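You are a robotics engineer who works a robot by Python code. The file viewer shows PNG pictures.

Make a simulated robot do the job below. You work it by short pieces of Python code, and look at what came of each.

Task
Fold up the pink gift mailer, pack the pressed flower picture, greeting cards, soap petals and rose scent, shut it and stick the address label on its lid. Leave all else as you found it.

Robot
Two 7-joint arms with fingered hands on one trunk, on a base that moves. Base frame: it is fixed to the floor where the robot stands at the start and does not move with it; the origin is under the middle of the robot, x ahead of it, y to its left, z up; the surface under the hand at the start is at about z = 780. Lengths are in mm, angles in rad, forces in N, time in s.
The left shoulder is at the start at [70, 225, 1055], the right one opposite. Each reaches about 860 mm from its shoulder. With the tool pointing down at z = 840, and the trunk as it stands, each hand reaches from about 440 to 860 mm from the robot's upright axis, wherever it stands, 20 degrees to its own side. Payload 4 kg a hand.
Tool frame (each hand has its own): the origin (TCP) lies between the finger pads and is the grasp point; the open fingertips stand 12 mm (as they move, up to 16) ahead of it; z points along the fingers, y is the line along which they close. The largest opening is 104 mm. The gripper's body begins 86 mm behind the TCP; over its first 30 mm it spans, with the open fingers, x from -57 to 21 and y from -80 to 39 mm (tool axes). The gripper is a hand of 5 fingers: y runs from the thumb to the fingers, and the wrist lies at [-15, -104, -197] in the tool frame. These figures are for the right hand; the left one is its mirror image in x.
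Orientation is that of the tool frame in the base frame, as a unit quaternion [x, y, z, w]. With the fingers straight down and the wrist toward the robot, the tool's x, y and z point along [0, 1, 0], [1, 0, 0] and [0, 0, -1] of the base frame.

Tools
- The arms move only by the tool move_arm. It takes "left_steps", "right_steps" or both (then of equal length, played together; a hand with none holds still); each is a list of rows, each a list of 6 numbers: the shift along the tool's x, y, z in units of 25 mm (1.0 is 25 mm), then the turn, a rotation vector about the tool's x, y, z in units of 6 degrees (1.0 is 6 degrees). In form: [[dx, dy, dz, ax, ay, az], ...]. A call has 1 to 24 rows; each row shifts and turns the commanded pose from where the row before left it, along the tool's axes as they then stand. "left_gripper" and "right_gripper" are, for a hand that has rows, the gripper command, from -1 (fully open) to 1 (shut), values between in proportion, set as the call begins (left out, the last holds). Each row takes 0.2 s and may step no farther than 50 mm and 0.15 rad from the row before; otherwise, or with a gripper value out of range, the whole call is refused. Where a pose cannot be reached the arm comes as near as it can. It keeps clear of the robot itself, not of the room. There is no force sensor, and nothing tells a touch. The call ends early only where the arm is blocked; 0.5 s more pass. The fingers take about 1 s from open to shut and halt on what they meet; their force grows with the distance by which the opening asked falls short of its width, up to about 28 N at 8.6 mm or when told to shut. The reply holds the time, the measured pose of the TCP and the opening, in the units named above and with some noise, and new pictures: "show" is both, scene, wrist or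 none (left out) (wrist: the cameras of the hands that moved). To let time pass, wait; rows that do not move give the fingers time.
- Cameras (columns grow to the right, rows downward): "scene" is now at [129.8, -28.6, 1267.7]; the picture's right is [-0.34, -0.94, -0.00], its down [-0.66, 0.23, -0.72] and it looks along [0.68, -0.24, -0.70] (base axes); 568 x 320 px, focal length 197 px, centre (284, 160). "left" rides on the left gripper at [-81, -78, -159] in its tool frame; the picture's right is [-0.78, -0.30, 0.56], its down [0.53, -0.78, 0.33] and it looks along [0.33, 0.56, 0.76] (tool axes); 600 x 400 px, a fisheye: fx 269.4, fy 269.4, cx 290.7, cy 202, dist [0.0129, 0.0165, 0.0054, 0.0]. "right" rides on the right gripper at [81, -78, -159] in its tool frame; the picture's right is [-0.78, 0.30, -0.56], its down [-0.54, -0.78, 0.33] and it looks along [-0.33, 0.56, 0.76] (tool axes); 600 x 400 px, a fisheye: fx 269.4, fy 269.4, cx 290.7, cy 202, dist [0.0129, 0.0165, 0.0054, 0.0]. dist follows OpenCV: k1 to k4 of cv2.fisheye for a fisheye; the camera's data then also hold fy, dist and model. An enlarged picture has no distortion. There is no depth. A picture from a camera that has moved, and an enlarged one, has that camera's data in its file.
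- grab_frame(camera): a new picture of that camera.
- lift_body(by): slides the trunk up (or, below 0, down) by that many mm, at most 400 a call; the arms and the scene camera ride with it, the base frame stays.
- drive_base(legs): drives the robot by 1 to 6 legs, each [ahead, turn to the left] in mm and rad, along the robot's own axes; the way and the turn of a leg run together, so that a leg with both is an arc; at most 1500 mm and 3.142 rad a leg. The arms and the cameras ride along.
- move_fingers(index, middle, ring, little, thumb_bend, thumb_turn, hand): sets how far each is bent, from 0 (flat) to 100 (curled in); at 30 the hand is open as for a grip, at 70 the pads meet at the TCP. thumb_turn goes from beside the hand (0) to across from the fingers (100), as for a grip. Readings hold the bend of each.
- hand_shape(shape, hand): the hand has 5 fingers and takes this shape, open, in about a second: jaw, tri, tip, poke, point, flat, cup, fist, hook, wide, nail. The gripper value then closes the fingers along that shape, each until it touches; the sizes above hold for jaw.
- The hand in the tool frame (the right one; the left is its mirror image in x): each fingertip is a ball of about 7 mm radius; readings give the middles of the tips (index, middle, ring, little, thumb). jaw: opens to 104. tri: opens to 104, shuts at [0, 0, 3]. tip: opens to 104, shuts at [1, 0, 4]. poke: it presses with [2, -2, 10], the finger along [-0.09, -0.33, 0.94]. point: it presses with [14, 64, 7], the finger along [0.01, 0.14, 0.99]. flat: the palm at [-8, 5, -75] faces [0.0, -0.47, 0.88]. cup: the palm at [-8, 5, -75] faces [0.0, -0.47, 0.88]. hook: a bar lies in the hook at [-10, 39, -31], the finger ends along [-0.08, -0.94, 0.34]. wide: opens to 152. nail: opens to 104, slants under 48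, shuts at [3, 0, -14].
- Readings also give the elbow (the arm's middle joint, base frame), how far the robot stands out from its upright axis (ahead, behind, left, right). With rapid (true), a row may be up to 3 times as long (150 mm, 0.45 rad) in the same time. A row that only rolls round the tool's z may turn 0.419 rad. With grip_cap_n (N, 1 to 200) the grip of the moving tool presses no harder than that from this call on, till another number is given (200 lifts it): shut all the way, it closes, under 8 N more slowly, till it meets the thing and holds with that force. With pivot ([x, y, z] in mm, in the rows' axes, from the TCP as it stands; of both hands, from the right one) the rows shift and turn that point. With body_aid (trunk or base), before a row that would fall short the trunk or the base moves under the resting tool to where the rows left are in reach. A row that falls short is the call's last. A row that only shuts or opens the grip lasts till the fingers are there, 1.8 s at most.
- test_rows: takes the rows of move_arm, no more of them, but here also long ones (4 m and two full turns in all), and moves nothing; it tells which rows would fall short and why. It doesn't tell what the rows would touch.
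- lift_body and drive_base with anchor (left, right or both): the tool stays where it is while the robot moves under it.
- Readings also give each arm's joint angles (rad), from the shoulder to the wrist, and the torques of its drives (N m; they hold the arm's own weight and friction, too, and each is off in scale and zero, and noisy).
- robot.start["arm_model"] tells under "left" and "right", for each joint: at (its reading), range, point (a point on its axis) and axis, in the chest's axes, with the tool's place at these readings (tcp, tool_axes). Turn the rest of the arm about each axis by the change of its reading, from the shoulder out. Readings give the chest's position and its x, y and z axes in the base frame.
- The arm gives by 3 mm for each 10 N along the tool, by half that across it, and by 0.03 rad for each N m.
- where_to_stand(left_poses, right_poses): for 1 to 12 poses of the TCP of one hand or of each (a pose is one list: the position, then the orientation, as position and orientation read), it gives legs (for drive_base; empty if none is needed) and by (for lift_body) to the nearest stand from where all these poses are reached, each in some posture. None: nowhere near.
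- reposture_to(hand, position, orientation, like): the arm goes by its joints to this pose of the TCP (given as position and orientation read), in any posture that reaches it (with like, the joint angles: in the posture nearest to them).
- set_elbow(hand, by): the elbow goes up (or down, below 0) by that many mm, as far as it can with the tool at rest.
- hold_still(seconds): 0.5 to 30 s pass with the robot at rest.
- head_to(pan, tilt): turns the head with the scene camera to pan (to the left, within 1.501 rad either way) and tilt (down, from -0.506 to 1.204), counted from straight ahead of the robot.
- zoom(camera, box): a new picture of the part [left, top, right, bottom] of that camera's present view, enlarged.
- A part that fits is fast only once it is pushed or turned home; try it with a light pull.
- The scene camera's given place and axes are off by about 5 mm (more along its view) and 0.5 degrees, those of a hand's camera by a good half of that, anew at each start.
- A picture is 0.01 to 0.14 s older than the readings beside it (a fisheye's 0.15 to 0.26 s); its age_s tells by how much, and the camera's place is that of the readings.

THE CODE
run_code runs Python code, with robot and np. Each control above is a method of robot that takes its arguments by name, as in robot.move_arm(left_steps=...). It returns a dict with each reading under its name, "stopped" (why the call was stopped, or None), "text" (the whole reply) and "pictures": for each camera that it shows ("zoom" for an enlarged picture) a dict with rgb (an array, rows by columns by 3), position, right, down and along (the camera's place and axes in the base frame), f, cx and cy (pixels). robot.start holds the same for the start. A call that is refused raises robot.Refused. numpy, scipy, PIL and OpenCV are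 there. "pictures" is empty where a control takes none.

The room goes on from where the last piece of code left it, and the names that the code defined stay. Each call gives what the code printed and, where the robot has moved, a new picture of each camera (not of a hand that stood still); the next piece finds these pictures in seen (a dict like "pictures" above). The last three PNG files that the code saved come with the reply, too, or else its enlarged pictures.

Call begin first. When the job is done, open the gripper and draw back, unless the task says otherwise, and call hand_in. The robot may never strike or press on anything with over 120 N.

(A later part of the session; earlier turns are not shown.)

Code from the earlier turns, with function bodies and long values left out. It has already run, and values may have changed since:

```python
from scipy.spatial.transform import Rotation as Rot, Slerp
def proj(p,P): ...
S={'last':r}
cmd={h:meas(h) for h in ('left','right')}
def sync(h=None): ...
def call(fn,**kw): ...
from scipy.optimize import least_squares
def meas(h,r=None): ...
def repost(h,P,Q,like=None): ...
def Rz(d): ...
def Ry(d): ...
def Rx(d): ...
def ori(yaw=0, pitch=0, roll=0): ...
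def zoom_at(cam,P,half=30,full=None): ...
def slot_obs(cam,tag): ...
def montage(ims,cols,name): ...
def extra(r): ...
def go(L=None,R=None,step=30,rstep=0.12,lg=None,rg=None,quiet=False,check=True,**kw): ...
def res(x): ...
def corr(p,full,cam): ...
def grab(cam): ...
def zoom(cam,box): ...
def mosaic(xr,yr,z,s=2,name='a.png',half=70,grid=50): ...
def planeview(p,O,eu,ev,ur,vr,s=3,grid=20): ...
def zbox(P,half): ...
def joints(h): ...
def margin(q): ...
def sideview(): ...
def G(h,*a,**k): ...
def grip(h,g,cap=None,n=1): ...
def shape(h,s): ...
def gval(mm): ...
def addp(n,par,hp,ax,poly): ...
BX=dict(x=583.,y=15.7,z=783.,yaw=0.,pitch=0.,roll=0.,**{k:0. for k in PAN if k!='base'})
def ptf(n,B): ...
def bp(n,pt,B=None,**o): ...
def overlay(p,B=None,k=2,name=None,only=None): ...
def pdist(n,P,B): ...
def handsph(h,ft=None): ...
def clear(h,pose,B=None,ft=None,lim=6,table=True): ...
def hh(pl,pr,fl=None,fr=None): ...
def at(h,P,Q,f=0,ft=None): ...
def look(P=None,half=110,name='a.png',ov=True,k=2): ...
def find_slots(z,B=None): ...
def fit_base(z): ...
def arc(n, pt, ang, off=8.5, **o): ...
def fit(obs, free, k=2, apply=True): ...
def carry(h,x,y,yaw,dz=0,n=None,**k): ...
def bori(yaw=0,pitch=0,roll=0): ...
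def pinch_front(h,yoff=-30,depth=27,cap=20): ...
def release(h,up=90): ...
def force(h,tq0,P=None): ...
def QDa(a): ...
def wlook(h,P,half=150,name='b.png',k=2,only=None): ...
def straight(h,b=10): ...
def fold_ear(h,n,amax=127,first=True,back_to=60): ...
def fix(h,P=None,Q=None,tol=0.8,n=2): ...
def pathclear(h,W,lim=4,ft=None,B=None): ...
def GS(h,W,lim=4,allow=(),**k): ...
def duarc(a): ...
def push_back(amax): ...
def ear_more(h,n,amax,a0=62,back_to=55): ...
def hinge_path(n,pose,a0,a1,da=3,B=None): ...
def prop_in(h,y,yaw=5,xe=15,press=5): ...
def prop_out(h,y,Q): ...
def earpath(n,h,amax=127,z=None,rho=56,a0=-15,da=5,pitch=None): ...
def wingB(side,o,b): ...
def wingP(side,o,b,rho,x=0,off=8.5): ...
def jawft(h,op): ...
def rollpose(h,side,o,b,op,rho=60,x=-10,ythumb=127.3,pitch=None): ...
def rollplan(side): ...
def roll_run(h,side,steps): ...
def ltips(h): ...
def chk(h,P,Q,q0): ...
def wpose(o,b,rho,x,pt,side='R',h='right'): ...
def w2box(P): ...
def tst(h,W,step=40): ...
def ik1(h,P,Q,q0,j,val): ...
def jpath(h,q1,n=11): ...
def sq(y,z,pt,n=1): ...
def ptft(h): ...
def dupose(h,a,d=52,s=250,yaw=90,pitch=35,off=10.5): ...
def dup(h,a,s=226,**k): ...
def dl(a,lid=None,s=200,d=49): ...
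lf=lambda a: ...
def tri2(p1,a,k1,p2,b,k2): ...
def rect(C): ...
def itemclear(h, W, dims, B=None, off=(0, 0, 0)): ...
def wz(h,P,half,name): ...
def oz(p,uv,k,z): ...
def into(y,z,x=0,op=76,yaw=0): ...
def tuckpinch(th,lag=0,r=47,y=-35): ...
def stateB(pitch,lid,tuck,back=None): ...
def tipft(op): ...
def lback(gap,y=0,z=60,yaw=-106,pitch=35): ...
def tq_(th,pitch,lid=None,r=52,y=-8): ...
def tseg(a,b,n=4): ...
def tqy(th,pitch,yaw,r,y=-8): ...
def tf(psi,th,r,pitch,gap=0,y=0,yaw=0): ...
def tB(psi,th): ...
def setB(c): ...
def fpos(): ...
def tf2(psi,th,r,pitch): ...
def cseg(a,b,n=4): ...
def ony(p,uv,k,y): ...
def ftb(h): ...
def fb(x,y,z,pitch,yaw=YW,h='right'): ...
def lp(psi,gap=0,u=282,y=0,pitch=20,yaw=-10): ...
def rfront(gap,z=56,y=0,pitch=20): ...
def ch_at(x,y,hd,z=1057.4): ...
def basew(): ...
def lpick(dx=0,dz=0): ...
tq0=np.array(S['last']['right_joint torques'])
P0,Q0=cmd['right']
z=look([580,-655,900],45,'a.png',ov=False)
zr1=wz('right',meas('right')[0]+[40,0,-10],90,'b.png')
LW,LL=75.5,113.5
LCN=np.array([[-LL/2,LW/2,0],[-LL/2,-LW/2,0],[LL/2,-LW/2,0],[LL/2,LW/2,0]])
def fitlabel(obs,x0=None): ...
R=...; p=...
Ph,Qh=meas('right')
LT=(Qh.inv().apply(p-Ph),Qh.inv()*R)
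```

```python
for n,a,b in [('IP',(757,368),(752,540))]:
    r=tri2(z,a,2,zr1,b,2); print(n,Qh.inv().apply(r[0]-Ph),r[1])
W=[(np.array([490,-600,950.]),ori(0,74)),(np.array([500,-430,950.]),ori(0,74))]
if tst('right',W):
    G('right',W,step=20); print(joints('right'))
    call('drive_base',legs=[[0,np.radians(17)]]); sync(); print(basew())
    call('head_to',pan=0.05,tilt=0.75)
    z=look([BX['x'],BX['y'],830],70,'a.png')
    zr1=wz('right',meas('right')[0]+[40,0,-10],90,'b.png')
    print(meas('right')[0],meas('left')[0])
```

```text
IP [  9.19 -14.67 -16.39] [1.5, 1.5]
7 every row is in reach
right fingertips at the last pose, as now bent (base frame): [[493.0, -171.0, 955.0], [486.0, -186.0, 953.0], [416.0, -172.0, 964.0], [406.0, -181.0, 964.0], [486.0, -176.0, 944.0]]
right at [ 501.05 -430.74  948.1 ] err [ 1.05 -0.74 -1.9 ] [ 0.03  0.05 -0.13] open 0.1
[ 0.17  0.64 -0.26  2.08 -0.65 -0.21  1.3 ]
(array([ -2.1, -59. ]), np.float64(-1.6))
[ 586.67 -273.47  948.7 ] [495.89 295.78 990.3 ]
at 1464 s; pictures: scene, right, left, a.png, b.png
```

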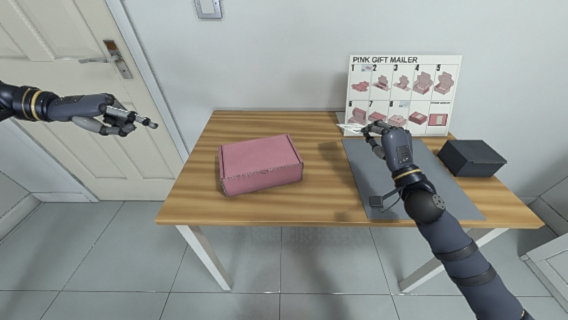

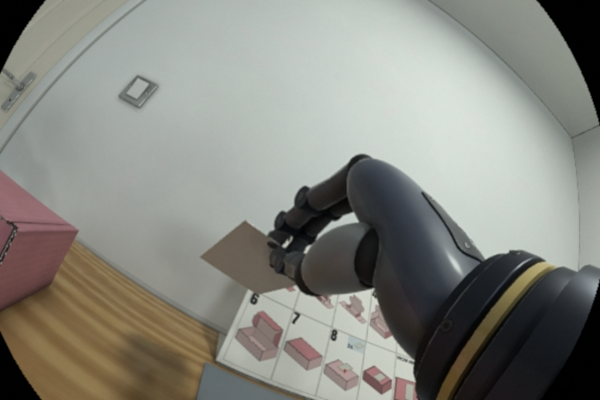

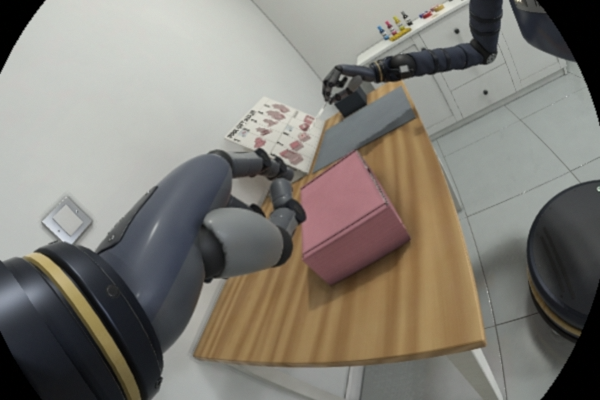

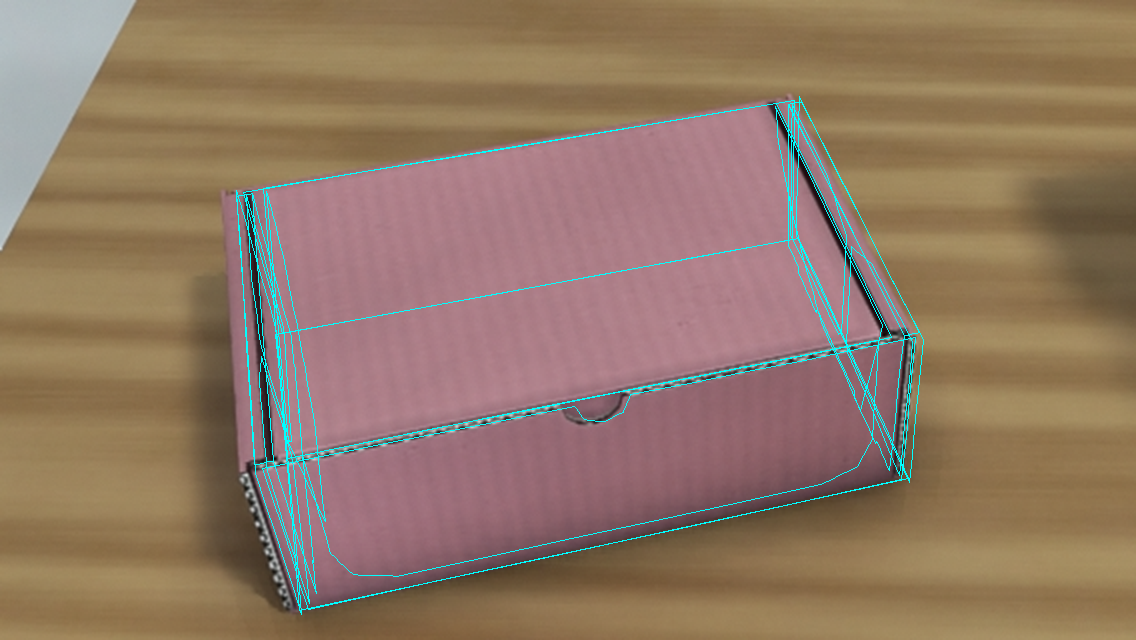

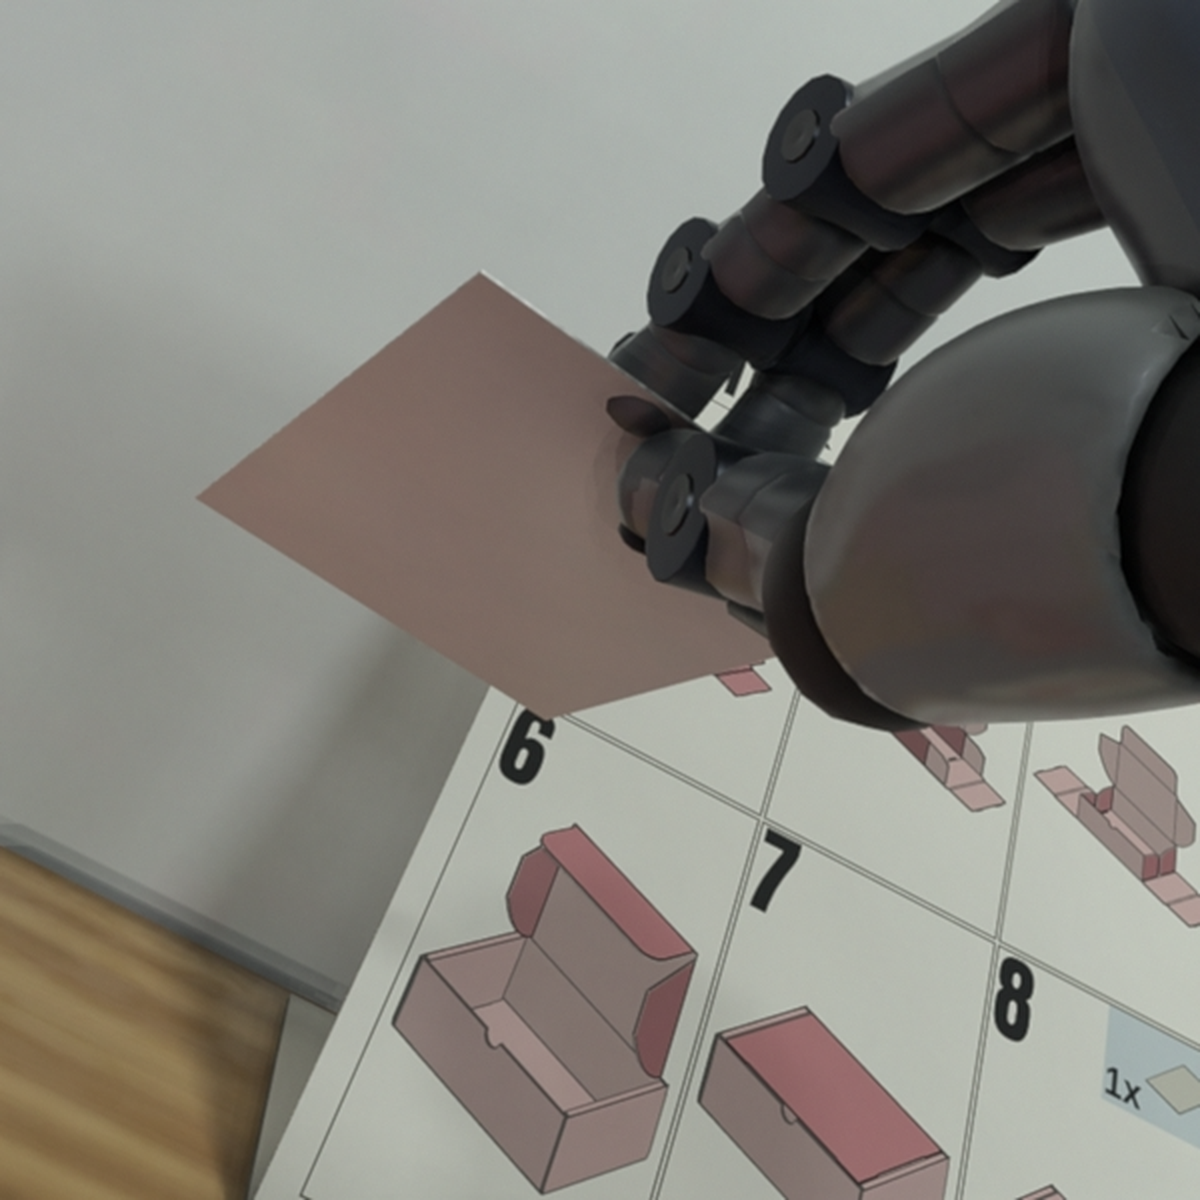

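```python
obs=[(z,'base',(77,119,79),(222,192)),(z,'base',(77,-119,79),(790,96)),(z,'base',(-77,119,79),(240,472)),(z,'base',(-77,-119,79),(912,333)),(z,'base',(-77,119,0),(288,611)),(z,'base',(-77,-119,0),(903,481)),(z,'front',(-144,0),(595,423))]
fit(obs,['x','y','yaw']); RB=Rz(BX['yaw'])
zl=wlook('left',bp('base',(0,0,60)),80,'b.png')
overlay(z,k=2,name='a.png')
LIDZ=79.5
def labpose(tilt,up=0,x=0,y=-20,dyaw=0):
    # label frame: far edge on the lid (plus up), near end raised by tilt
    R=RB*Rz(dyaw)*Ry(tilt); far=bp('base',(x+LL/2,y,LIDZ+up)); return far-R.apply([LL/2,0,0]),R
def hand_for(lab):
    Q=lab[1]*LT[1].inv(); return lab[0]-Q.apply(LT[0]),Q
for t in [19.5,14,12]:
    P,Q=hand_for(labpose(t)); print(t,w2box(P),(RB.inv()*Q).as_matrix()[:,2],clear('right',(P,Q),lim=30))
W=[hand_for(labpose(14,70,y=-120)),hand_for(labpose(14,50)),hand_for(labpose(14,0)),hand_for(labpose(14,0,x=-50))]
tst('right',W)
```

```text
{'x': 592.3, 'y': 31.8, 'yaw': 16.9} res [ 0. -0.  1. -0.  0. -1.  2.  2.  0.  3. -2. -2. -2. -2.]
19.5 [-48.76 -19.66 116.26] [ 0.96  0.03 -0.28] {'front:th': 16.1, 'lid:th': 16.6, 'tuck:th': 17.6}
14 [-51.8  -19.66 105.97] [ 0.98  0.03 -0.19] {'front:th': 3.4, 'lid:th': 4.7, 'lid:f0': 24.9, 'lid:f1': 24.3, 'tuck:th': 5.8, 'table:wrist': 23.6}
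12 [-52.66 -19.66 102.17] [ 0.99  0.03 -0.15] {'front:th': -0.7, 'lid:th': 0.2, 'lid:f0': 21.2, 'lid:f1': 20.7, 'tuck:th': 1.6, 'table:wrist': 14.2}
12 every row is in reach
right fingertips at the last pose, as now bent (base frame): [[658.0, 211.0, 893.0], [657.0, 194.0, 892.0], [586.0, 183.0, 898.0], [579.0, 172.0, 898.0], [655.0, 202.0, 882.0]]
at 1464 s; pictures: scene, b.png, a.png
```

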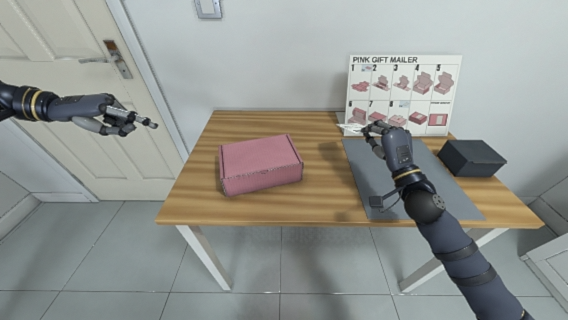

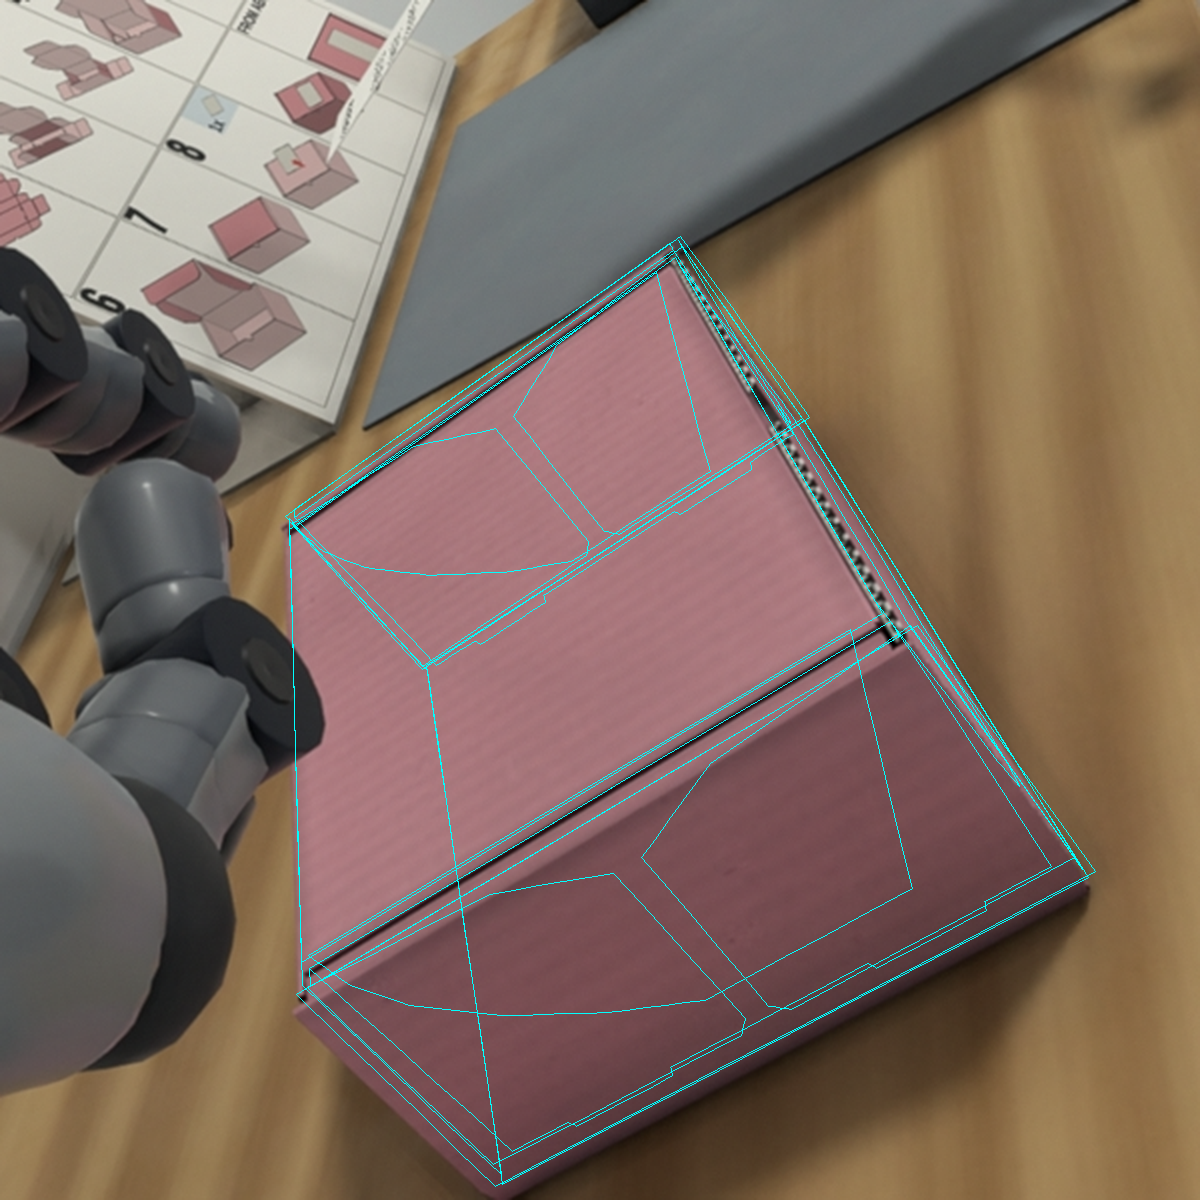

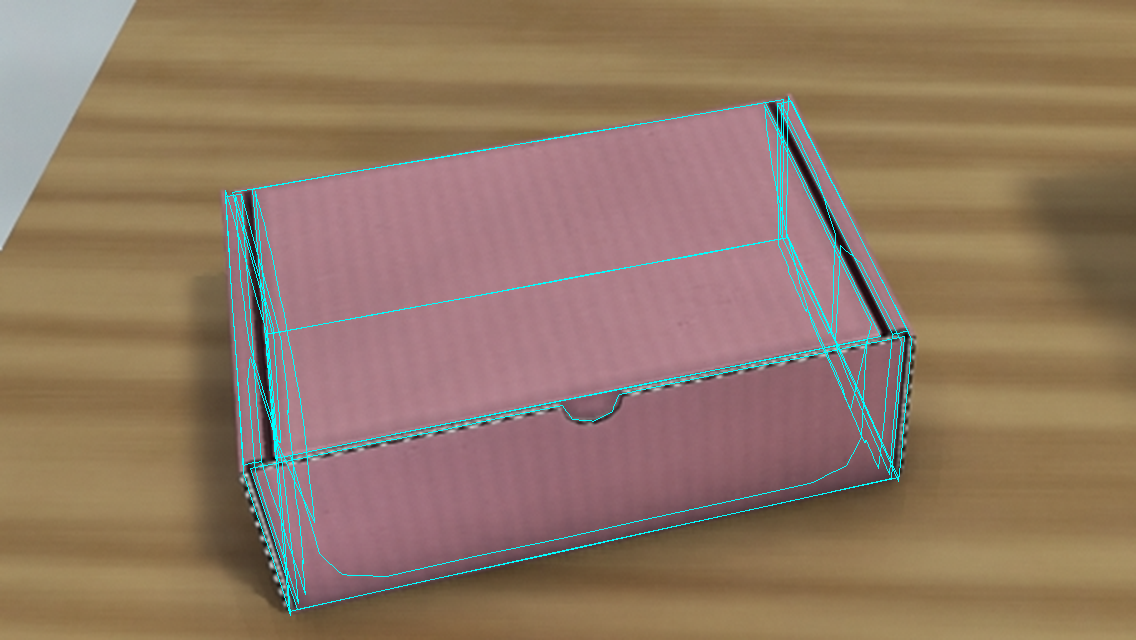

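```python
W=[hand_for(labpose(14,70,y=-140)),hand_for(labpose(14,50)),hand_for(labpose(14,25))]
print(pathclear('right',W,8))
GS('right',W[:2],step=15,rstep=0.06); sync('right'); G('right',W[2],step=8); fix('right'); print(joints('right'))
def lf(x,y,z,yaw=-80,pitch=30): return at('left',bp('base',(x,y,z)),bori(yaw,pitch),ft=ptft('left'))
WL2=[lf(40,120,190),lf(40,-20,155)]
print(tst('left',WL2+[lf(40,-20,90)])); print(pathclear('left',WL2,8), hh(lf(40,-20,90),hand_for(labpose(14,0))))
GS('left',WL2,step=20); sync('left')
z=look([BX['x'],BX['y'],860],70,'a.png',ov=False)
zl=wz('left',bp('base',(0,-20,90)),100,'b.png')
zr1=wz('right',meas('right')[0]+RB.apply([40,0,-20]),110,'c.png')
```

```text
{}
right at [547.52  -1.83 936.  ] err [-0.93  0.24 -2.97] [ 0.12  0.31 -0.04] open 0.1
right at [549.47  -1.29 915.6 ] err [1.02 0.78 1.63] [-0.25 -0.34 -0.08] open 0.1
[ 0.2   0.04 -0.72  1.91 -1.46 -0.33  1.38]
10 every row is in reach
left fingertips at the last pose, as now bent (base frame): [[794.0, 183.0, 873.0], [814.0, 274.0, 888.0], [829.0, 278.0, 890.0], [840.0, 282.0, 894.0], [789.0, 225.0, 880.0]]
True
{} (70, 'th', 'f0')
left at [624.87  80.02 906.8 ] err [-0.16  1.28 -0.2 ] [ 0.01 -0.06  0.02] open 0.1
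at 1474 s; pictures: scene, right, left, a.png, b.png, c.png
```

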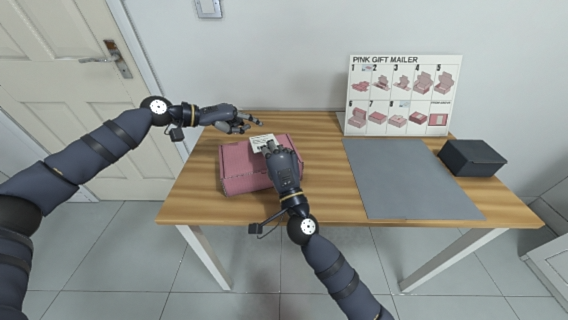

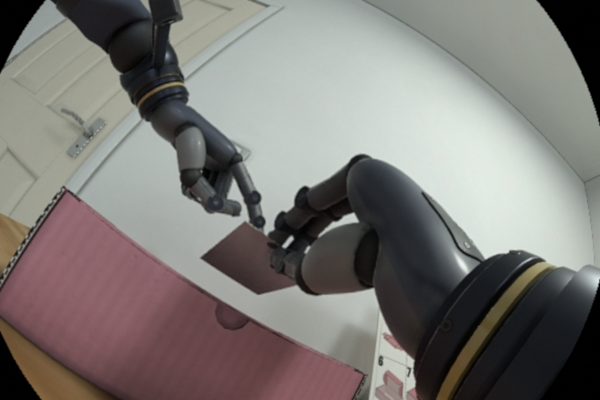

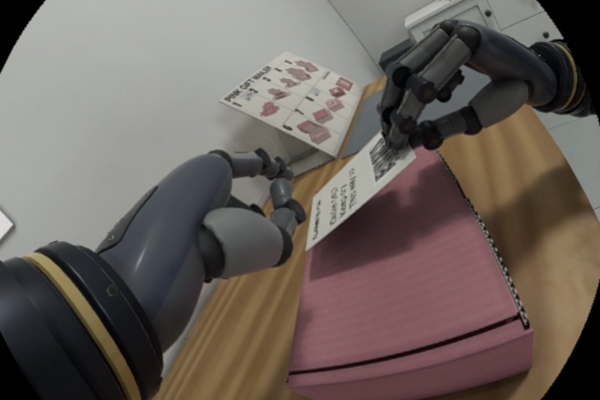

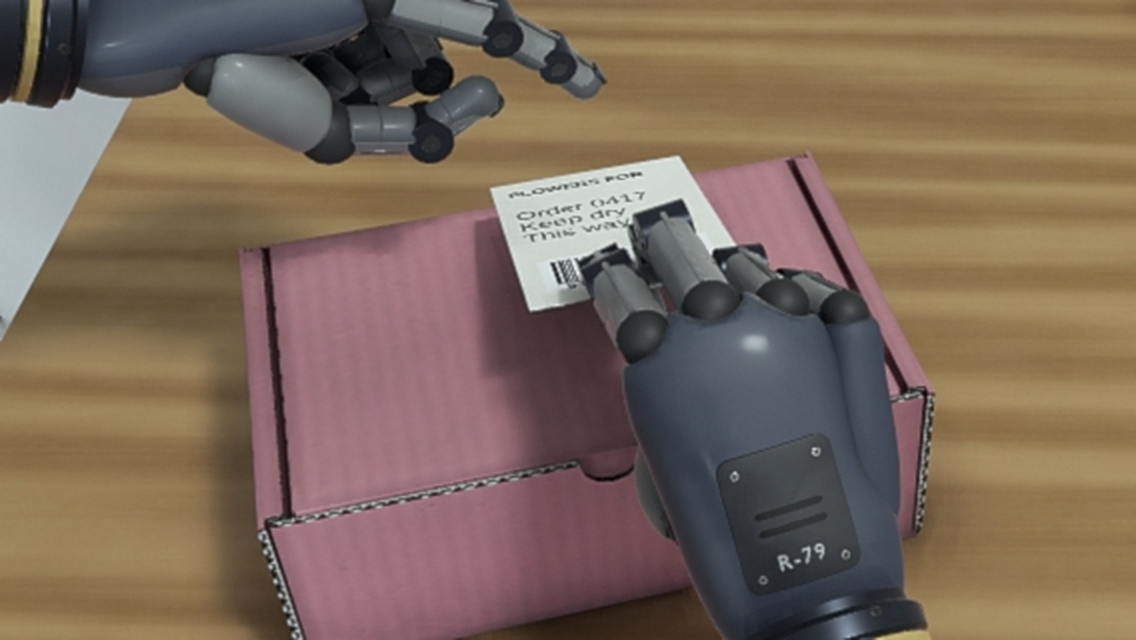

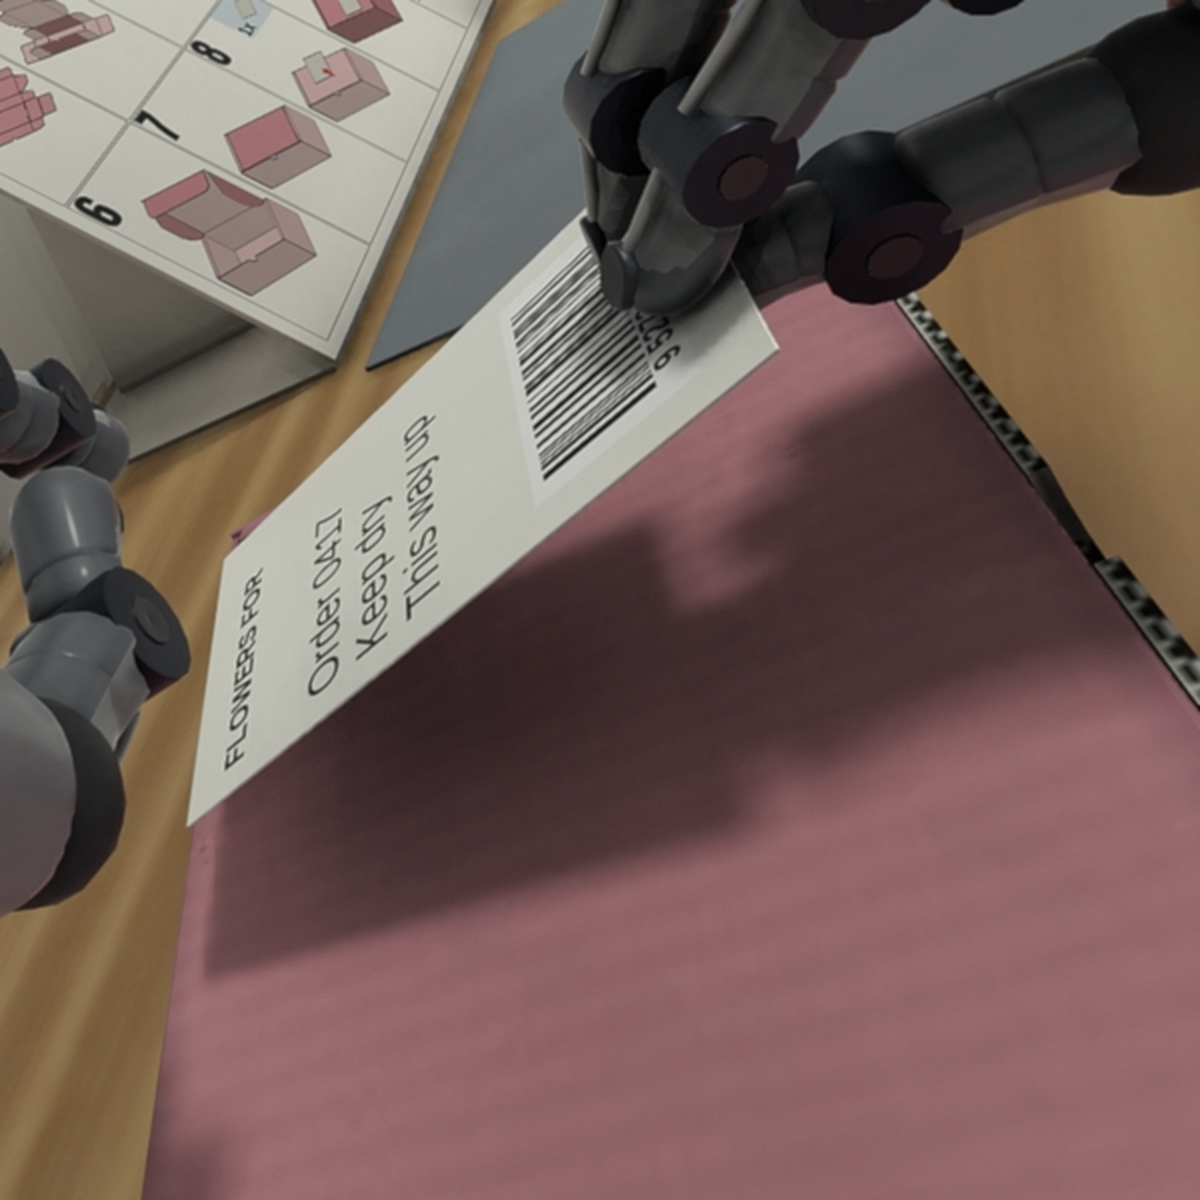

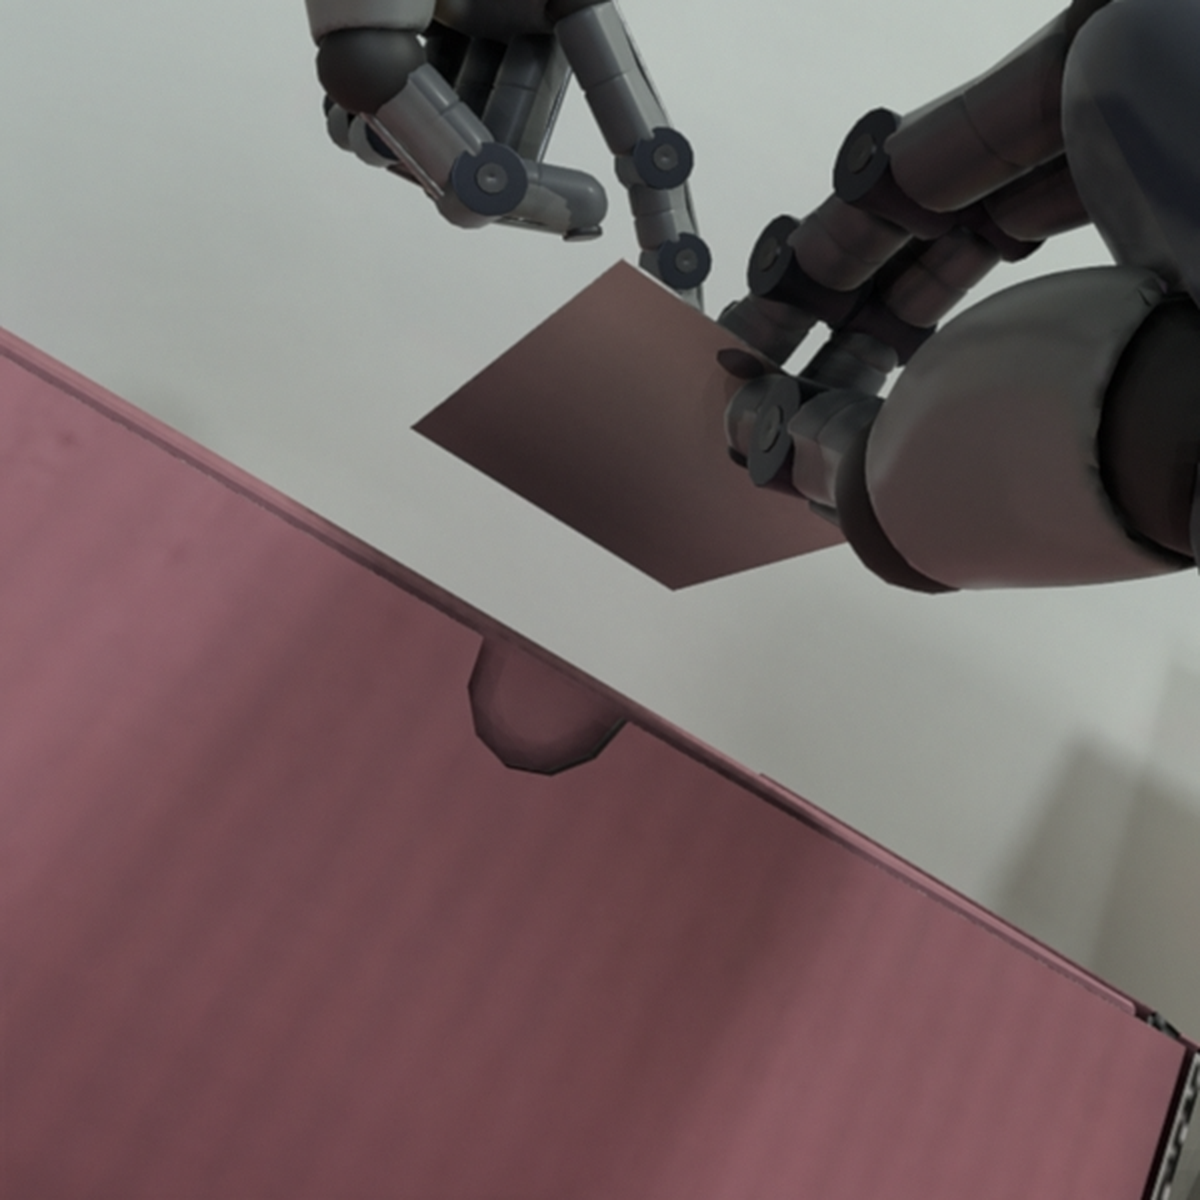

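```python
p,R=fitlabel([(zr1,0,(622,259),1),(zr1,3,(411,427),1),(zr1,2,(674,590),1),(z,0,(528,311),1),(z,3,(491,187),1),(z,2,(680,155),1),(zl,0,(779,349),.4),(zl,3,(189,826),.4),(zl,2,(223,560),.4)])
print(w2box(p),(RB.inv()*R).as_euler('ZYX',degrees=True)); print(w2box(p+R.apply(LCN)))
for uv in [(240,250),(809,153),(258,531),(934,391)]: print(w2box(oz(z,uv,2,783+79)))
for i,a,b in [(0,(528,311),(779,349)),(3,(491,187),(189,826)),(2,(680,155),(223,560))]:
    r=tri2(z,a,2,zl,b,2); print(i,w2box(r[0]),r[1])
```

```text
res [ 2. -0.  2.  1.  2.  0. -1.  0. -2.  2. -3.  1.  0.  3. -2.  1. -0. -0.]
[  0.53 -18.42 118.46] [-0.16 14.44 -0.54]
[[-54.41  19.48 132.26]
 [-54.44 -56.01 132.95]
 [ 55.47 -56.32 104.65]
 [ 55.51  19.18 103.96]]
[ 76.26 119.23  79.  ]
[  77.48 -118.77   79.  ]
[-78.1  119.09  79.  ]
[ -76.28 -119.92   79.  ]
0 [-54.77  19.04 132.66] [0.1, 0.1]
3 [ 55.06  18.61 104.09] [0.6, 0.6]
2 [ 56.46 -57.9  103.88] [0.3, 0.3]
at 1474 s; pictures: none, as the robot has not moved
```

```python
P0,Q0=cmd['right']
G('right',(P0+RB.apply([1.2,-1.3,-23.5]),Q0),step=3)
z=look([BX['x'],BX['y'],860],70,'a.png',ov=False)
zl=wz('left',bp('base',(0,-20,90)),100,'b.png')
zr1=wz('right',meas('right')[0]+RB.apply([40,0,-20]),110,'c.png')
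```

```text
right at [548.47  -2.72 891.5 ] err [-1.51  0.24  1.03] [0.17 0.21 0.08] open 0.1
at 1476 s; pictures: scene, right, a.png, b.png, c.png
```

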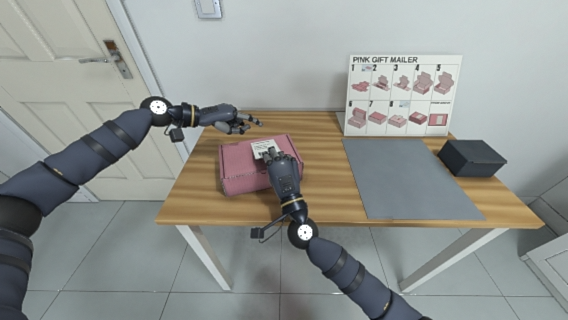

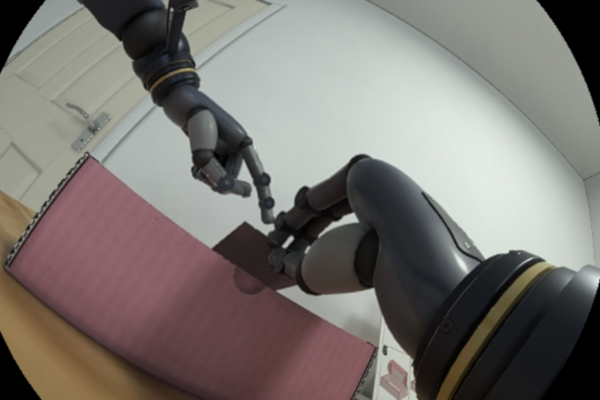

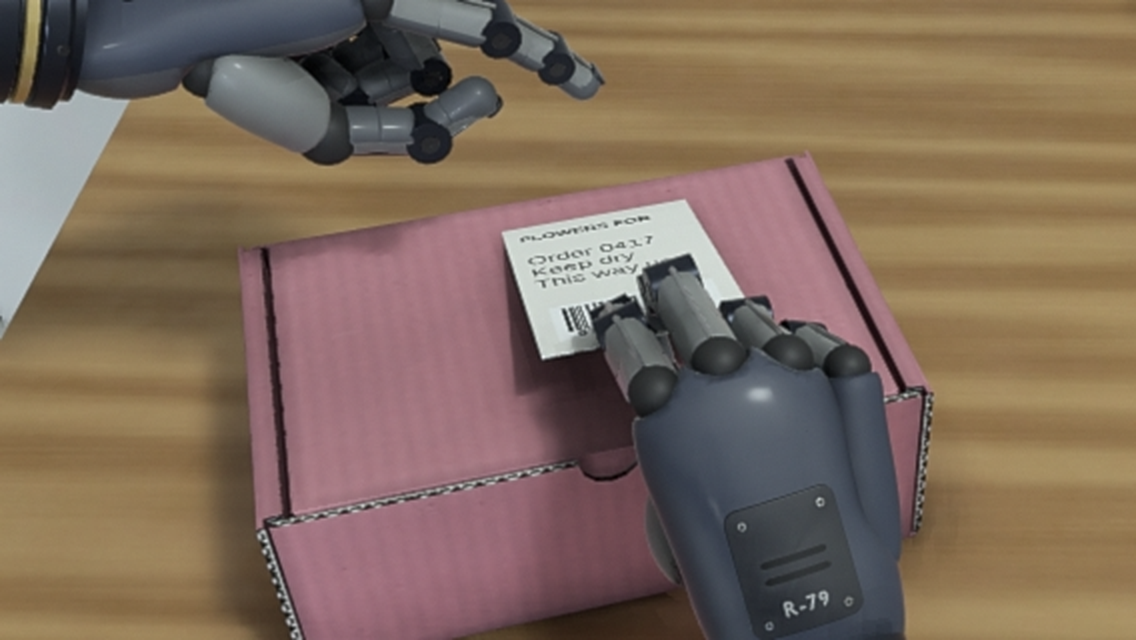

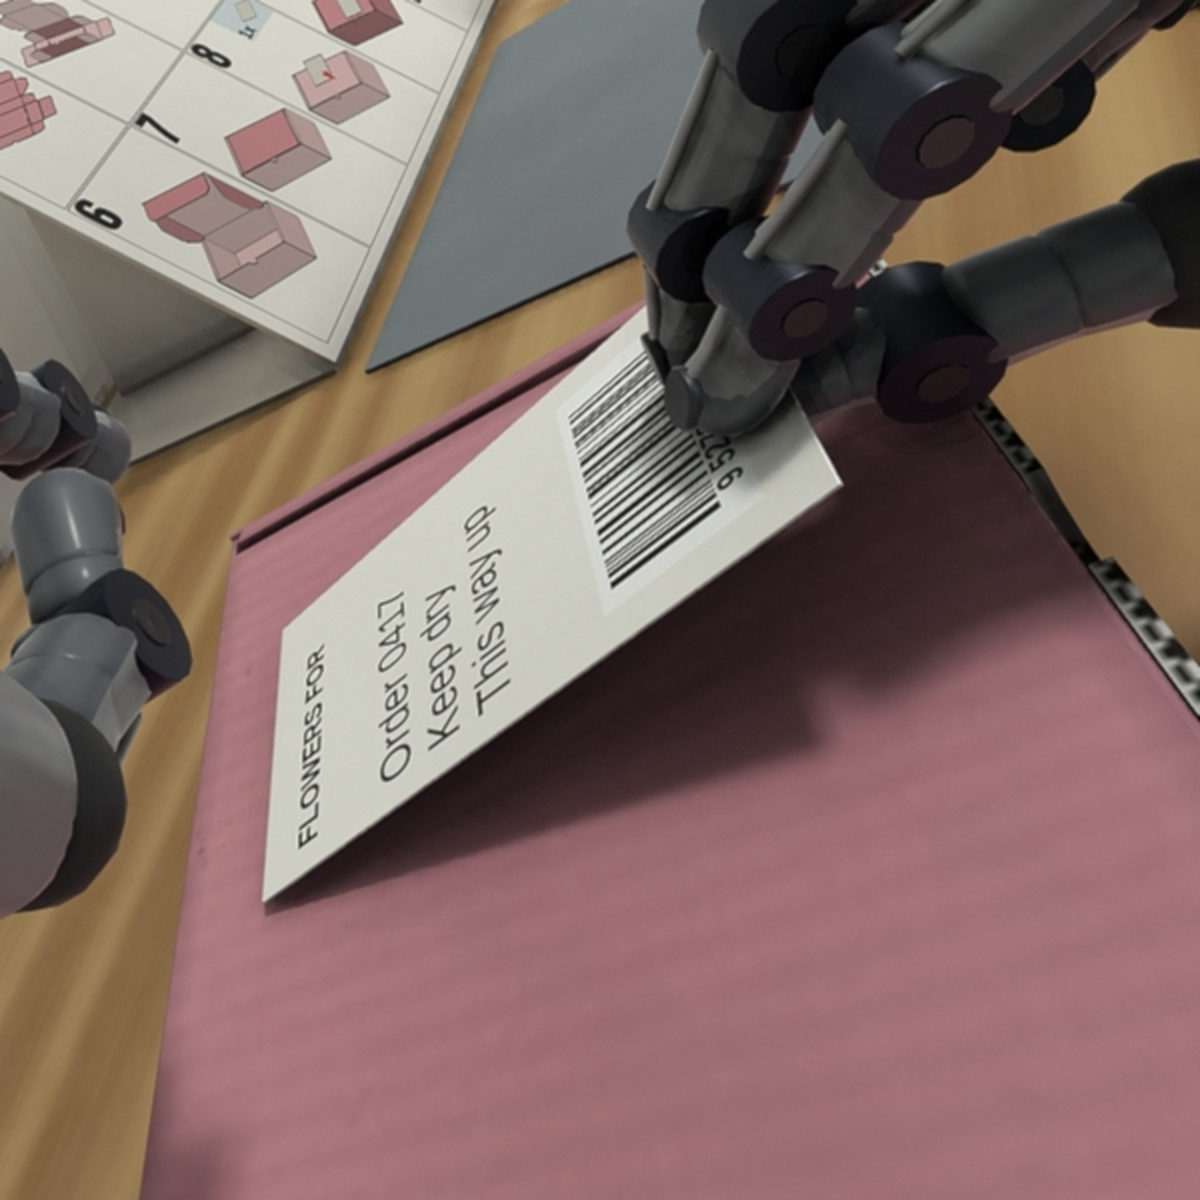

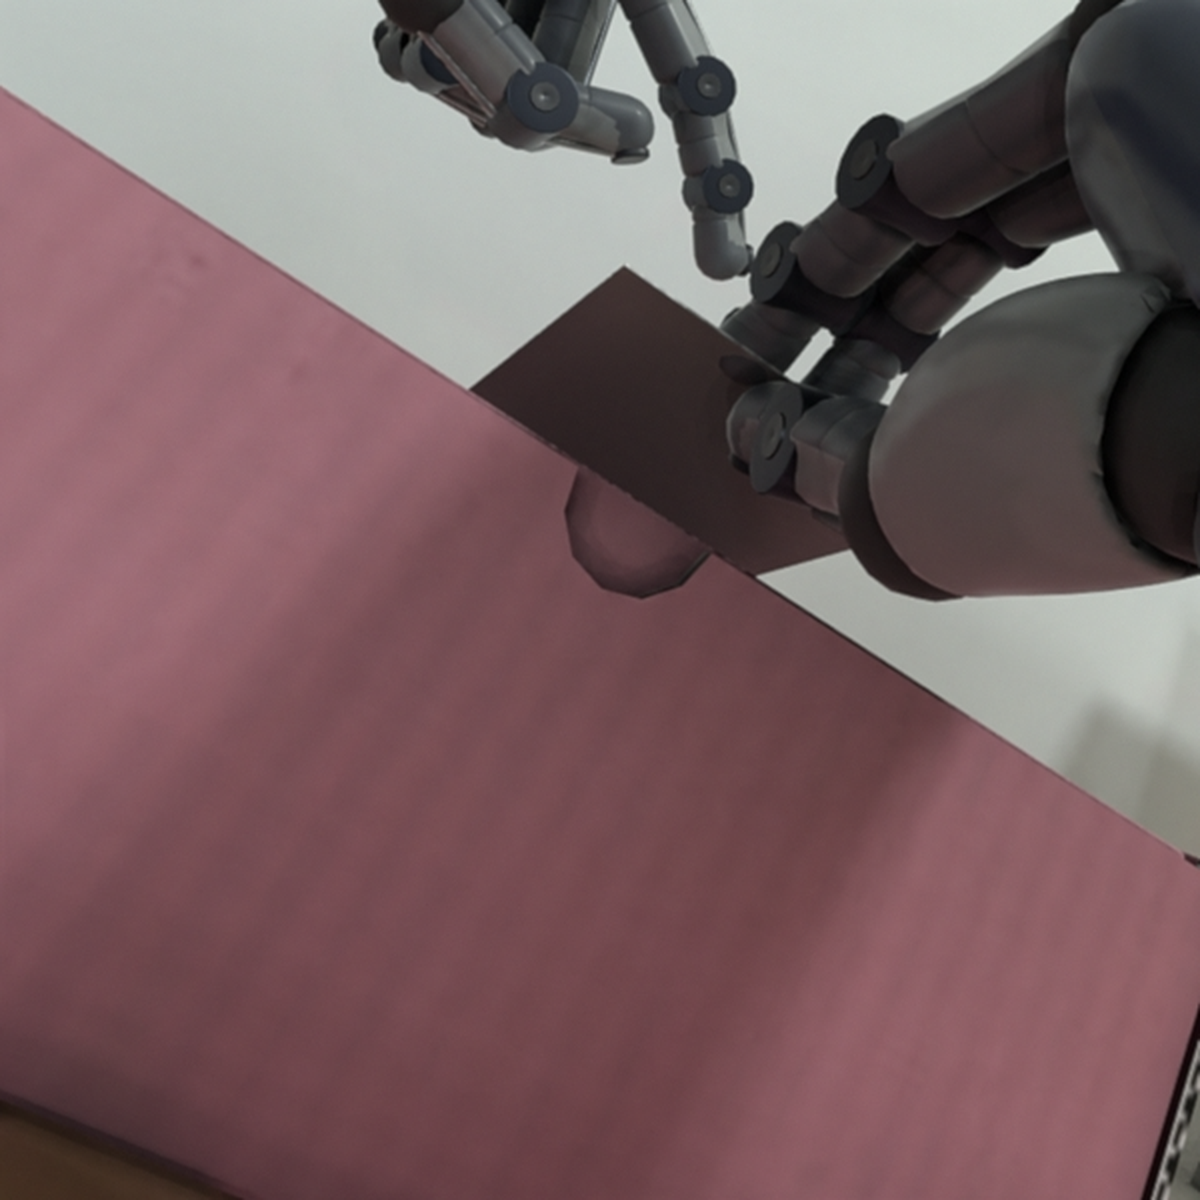

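```python
P0,Q0=cmd['right']
G('right',(P0+RB.apply([0.5,0,-6]),Q0),step=2)
G('left',lf(41,-20,102),step=10); fix('left'); print(ftb('left'))
tqL=np.array(S['last']['left_joint torques'])
G('left',lf(41,-20,93),step=3); print(ftb('left'),force('left',tqL))
z=look([BX['x'],BX['y'],860],70,'a.png',ov=False)
zl=wz('left',bp('base',(10,-20,90)),100,'b.png')
```

```text
right at [549.2  -2.4 884.6] err [-1.26  0.42  0.13] [0.14 0.32 0.19] open 0.1
left at [628.82  78.28 852.3 ] err [ 2.84 -0.75 -1.7 ] [ 0.01 -0.06  0.02] open 0.1
[ 41.9  -19.74 103.8 ]
left at [624.78  80.96 845.6 ] err [-1.2   1.94  0.6 ] [ 0.01 -0.06  0.02] open 0.1
[ 40.97 -18.75  94.2 ] [-0.11 -0.81 -0.22]
at 1481 s; pictures: scene, right, left, a.png, b.png
```

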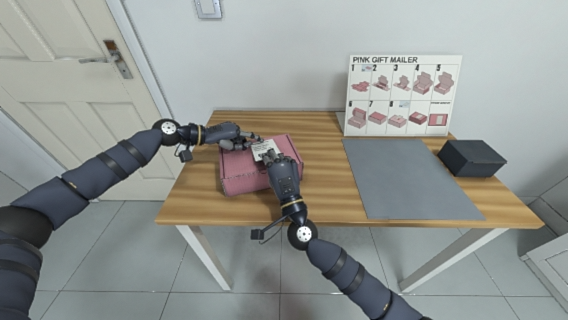

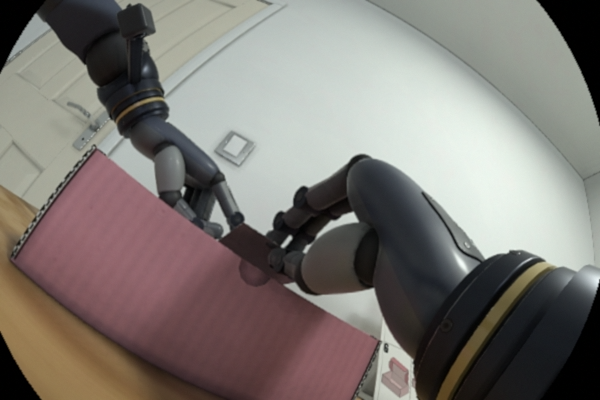

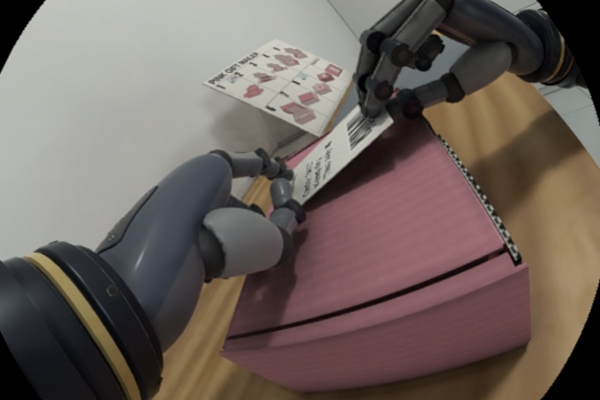

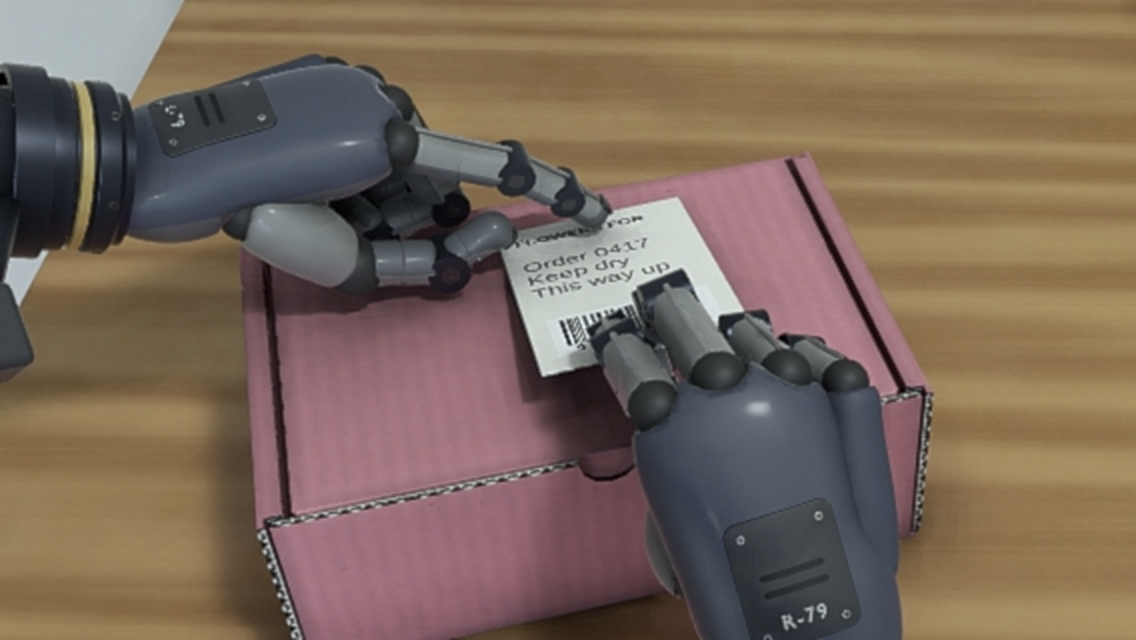

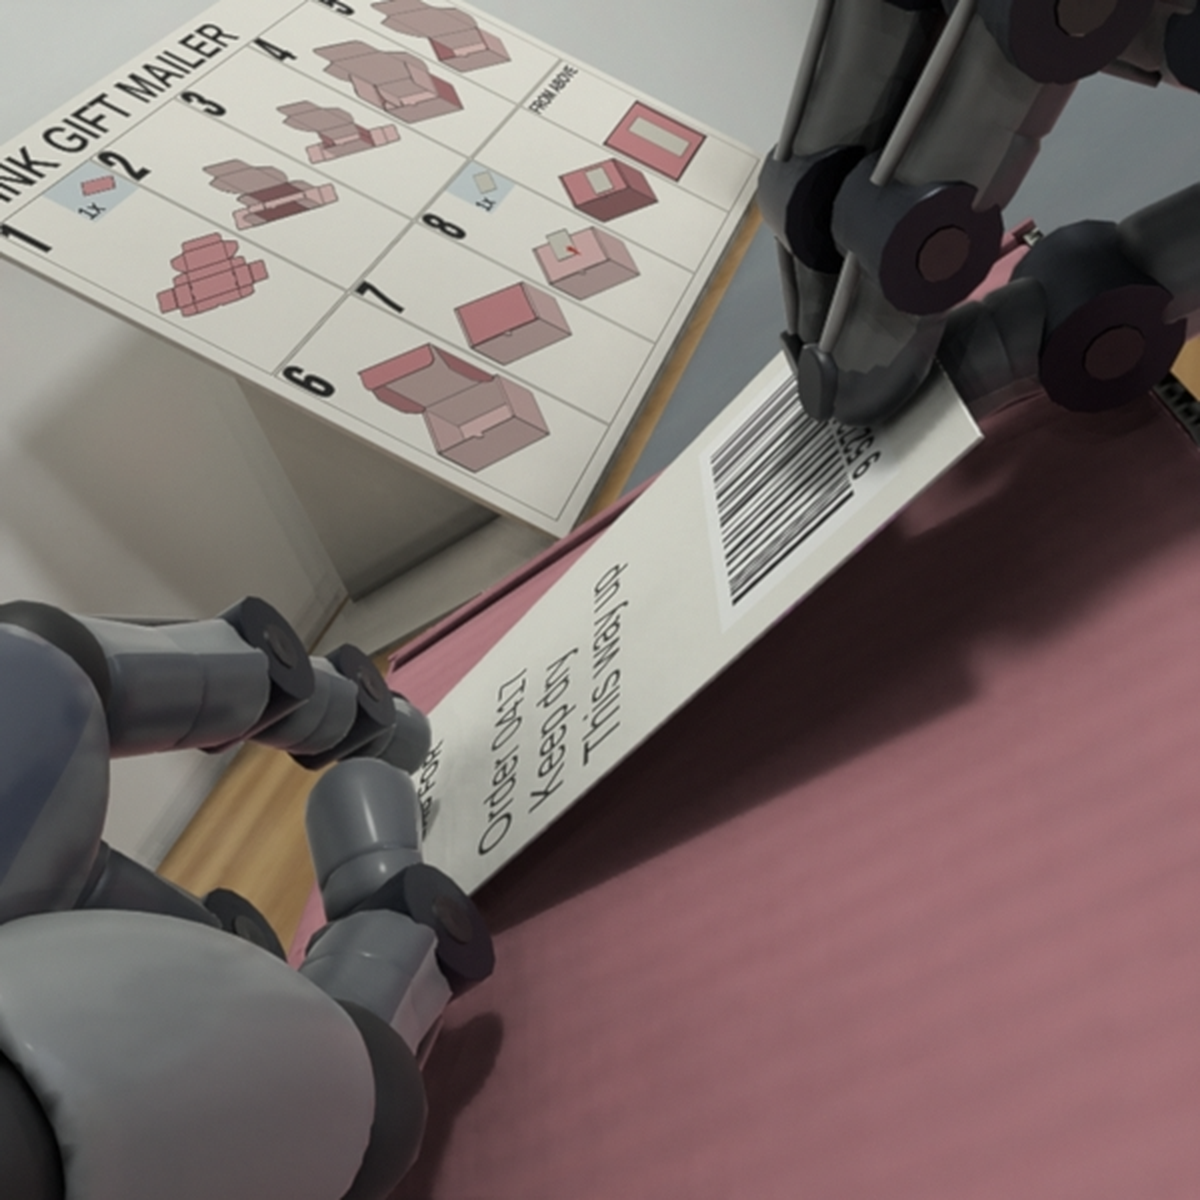

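```python
print('far right',w2box(oz(z,(679,197),2,783+79.5))); r=tri2(z,(541,377),2,zl,(983,436),2); print('near left',w2box(r[0]),r[1])
W=[lf(41,-19,96,pitch=20),lf(41,-19,88,pitch=20)]
if tst('left',W):
    G('left',W[0],step=5,rstep=0.05); fix('left'); tqL=np.array(S['last']['left_joint torques'])
    G('left',W[1],step=2); print(ftb('left'),force('left',tqL),S['last']['left_fingertips'][0])
    z=look([BX['x'],BX['y'],860],70,'a.png',ov=False)
    zl=wz('left',bp('base',(10,-20,90)),100,'b.png')
```

```text
far right [ 61.26 -58.    79.5 ]
near left [-54.19  17.63 100.48] [0.6, 0.6]
3 every row is in reach
left fingertips at the last pose, as now bent (base frame): [[794.0, 186.0, 872.0], [814.0, 272.0, 903.0], [829.0, 276.0, 906.0], [841.0, 279.0, 910.0], [789.0, 226.0, 886.0]]
left at [621.34  85.23 860.6 ] err [-2.29  1.17  2.81] [-0.33  0.29  0.12] open 0.1
left at [623.9   83.42 849.  ] err [ 0.27 -0.64 -0.79] [ 0.32 -0.5   0.41] open 0.1
[ 41.88 -20.82  87.41] [-0.19 -0.1  -0.57] [-14.1, 63.2, 0.0]
at 1485 s; pictures: scene, left, a.png, b.png
```

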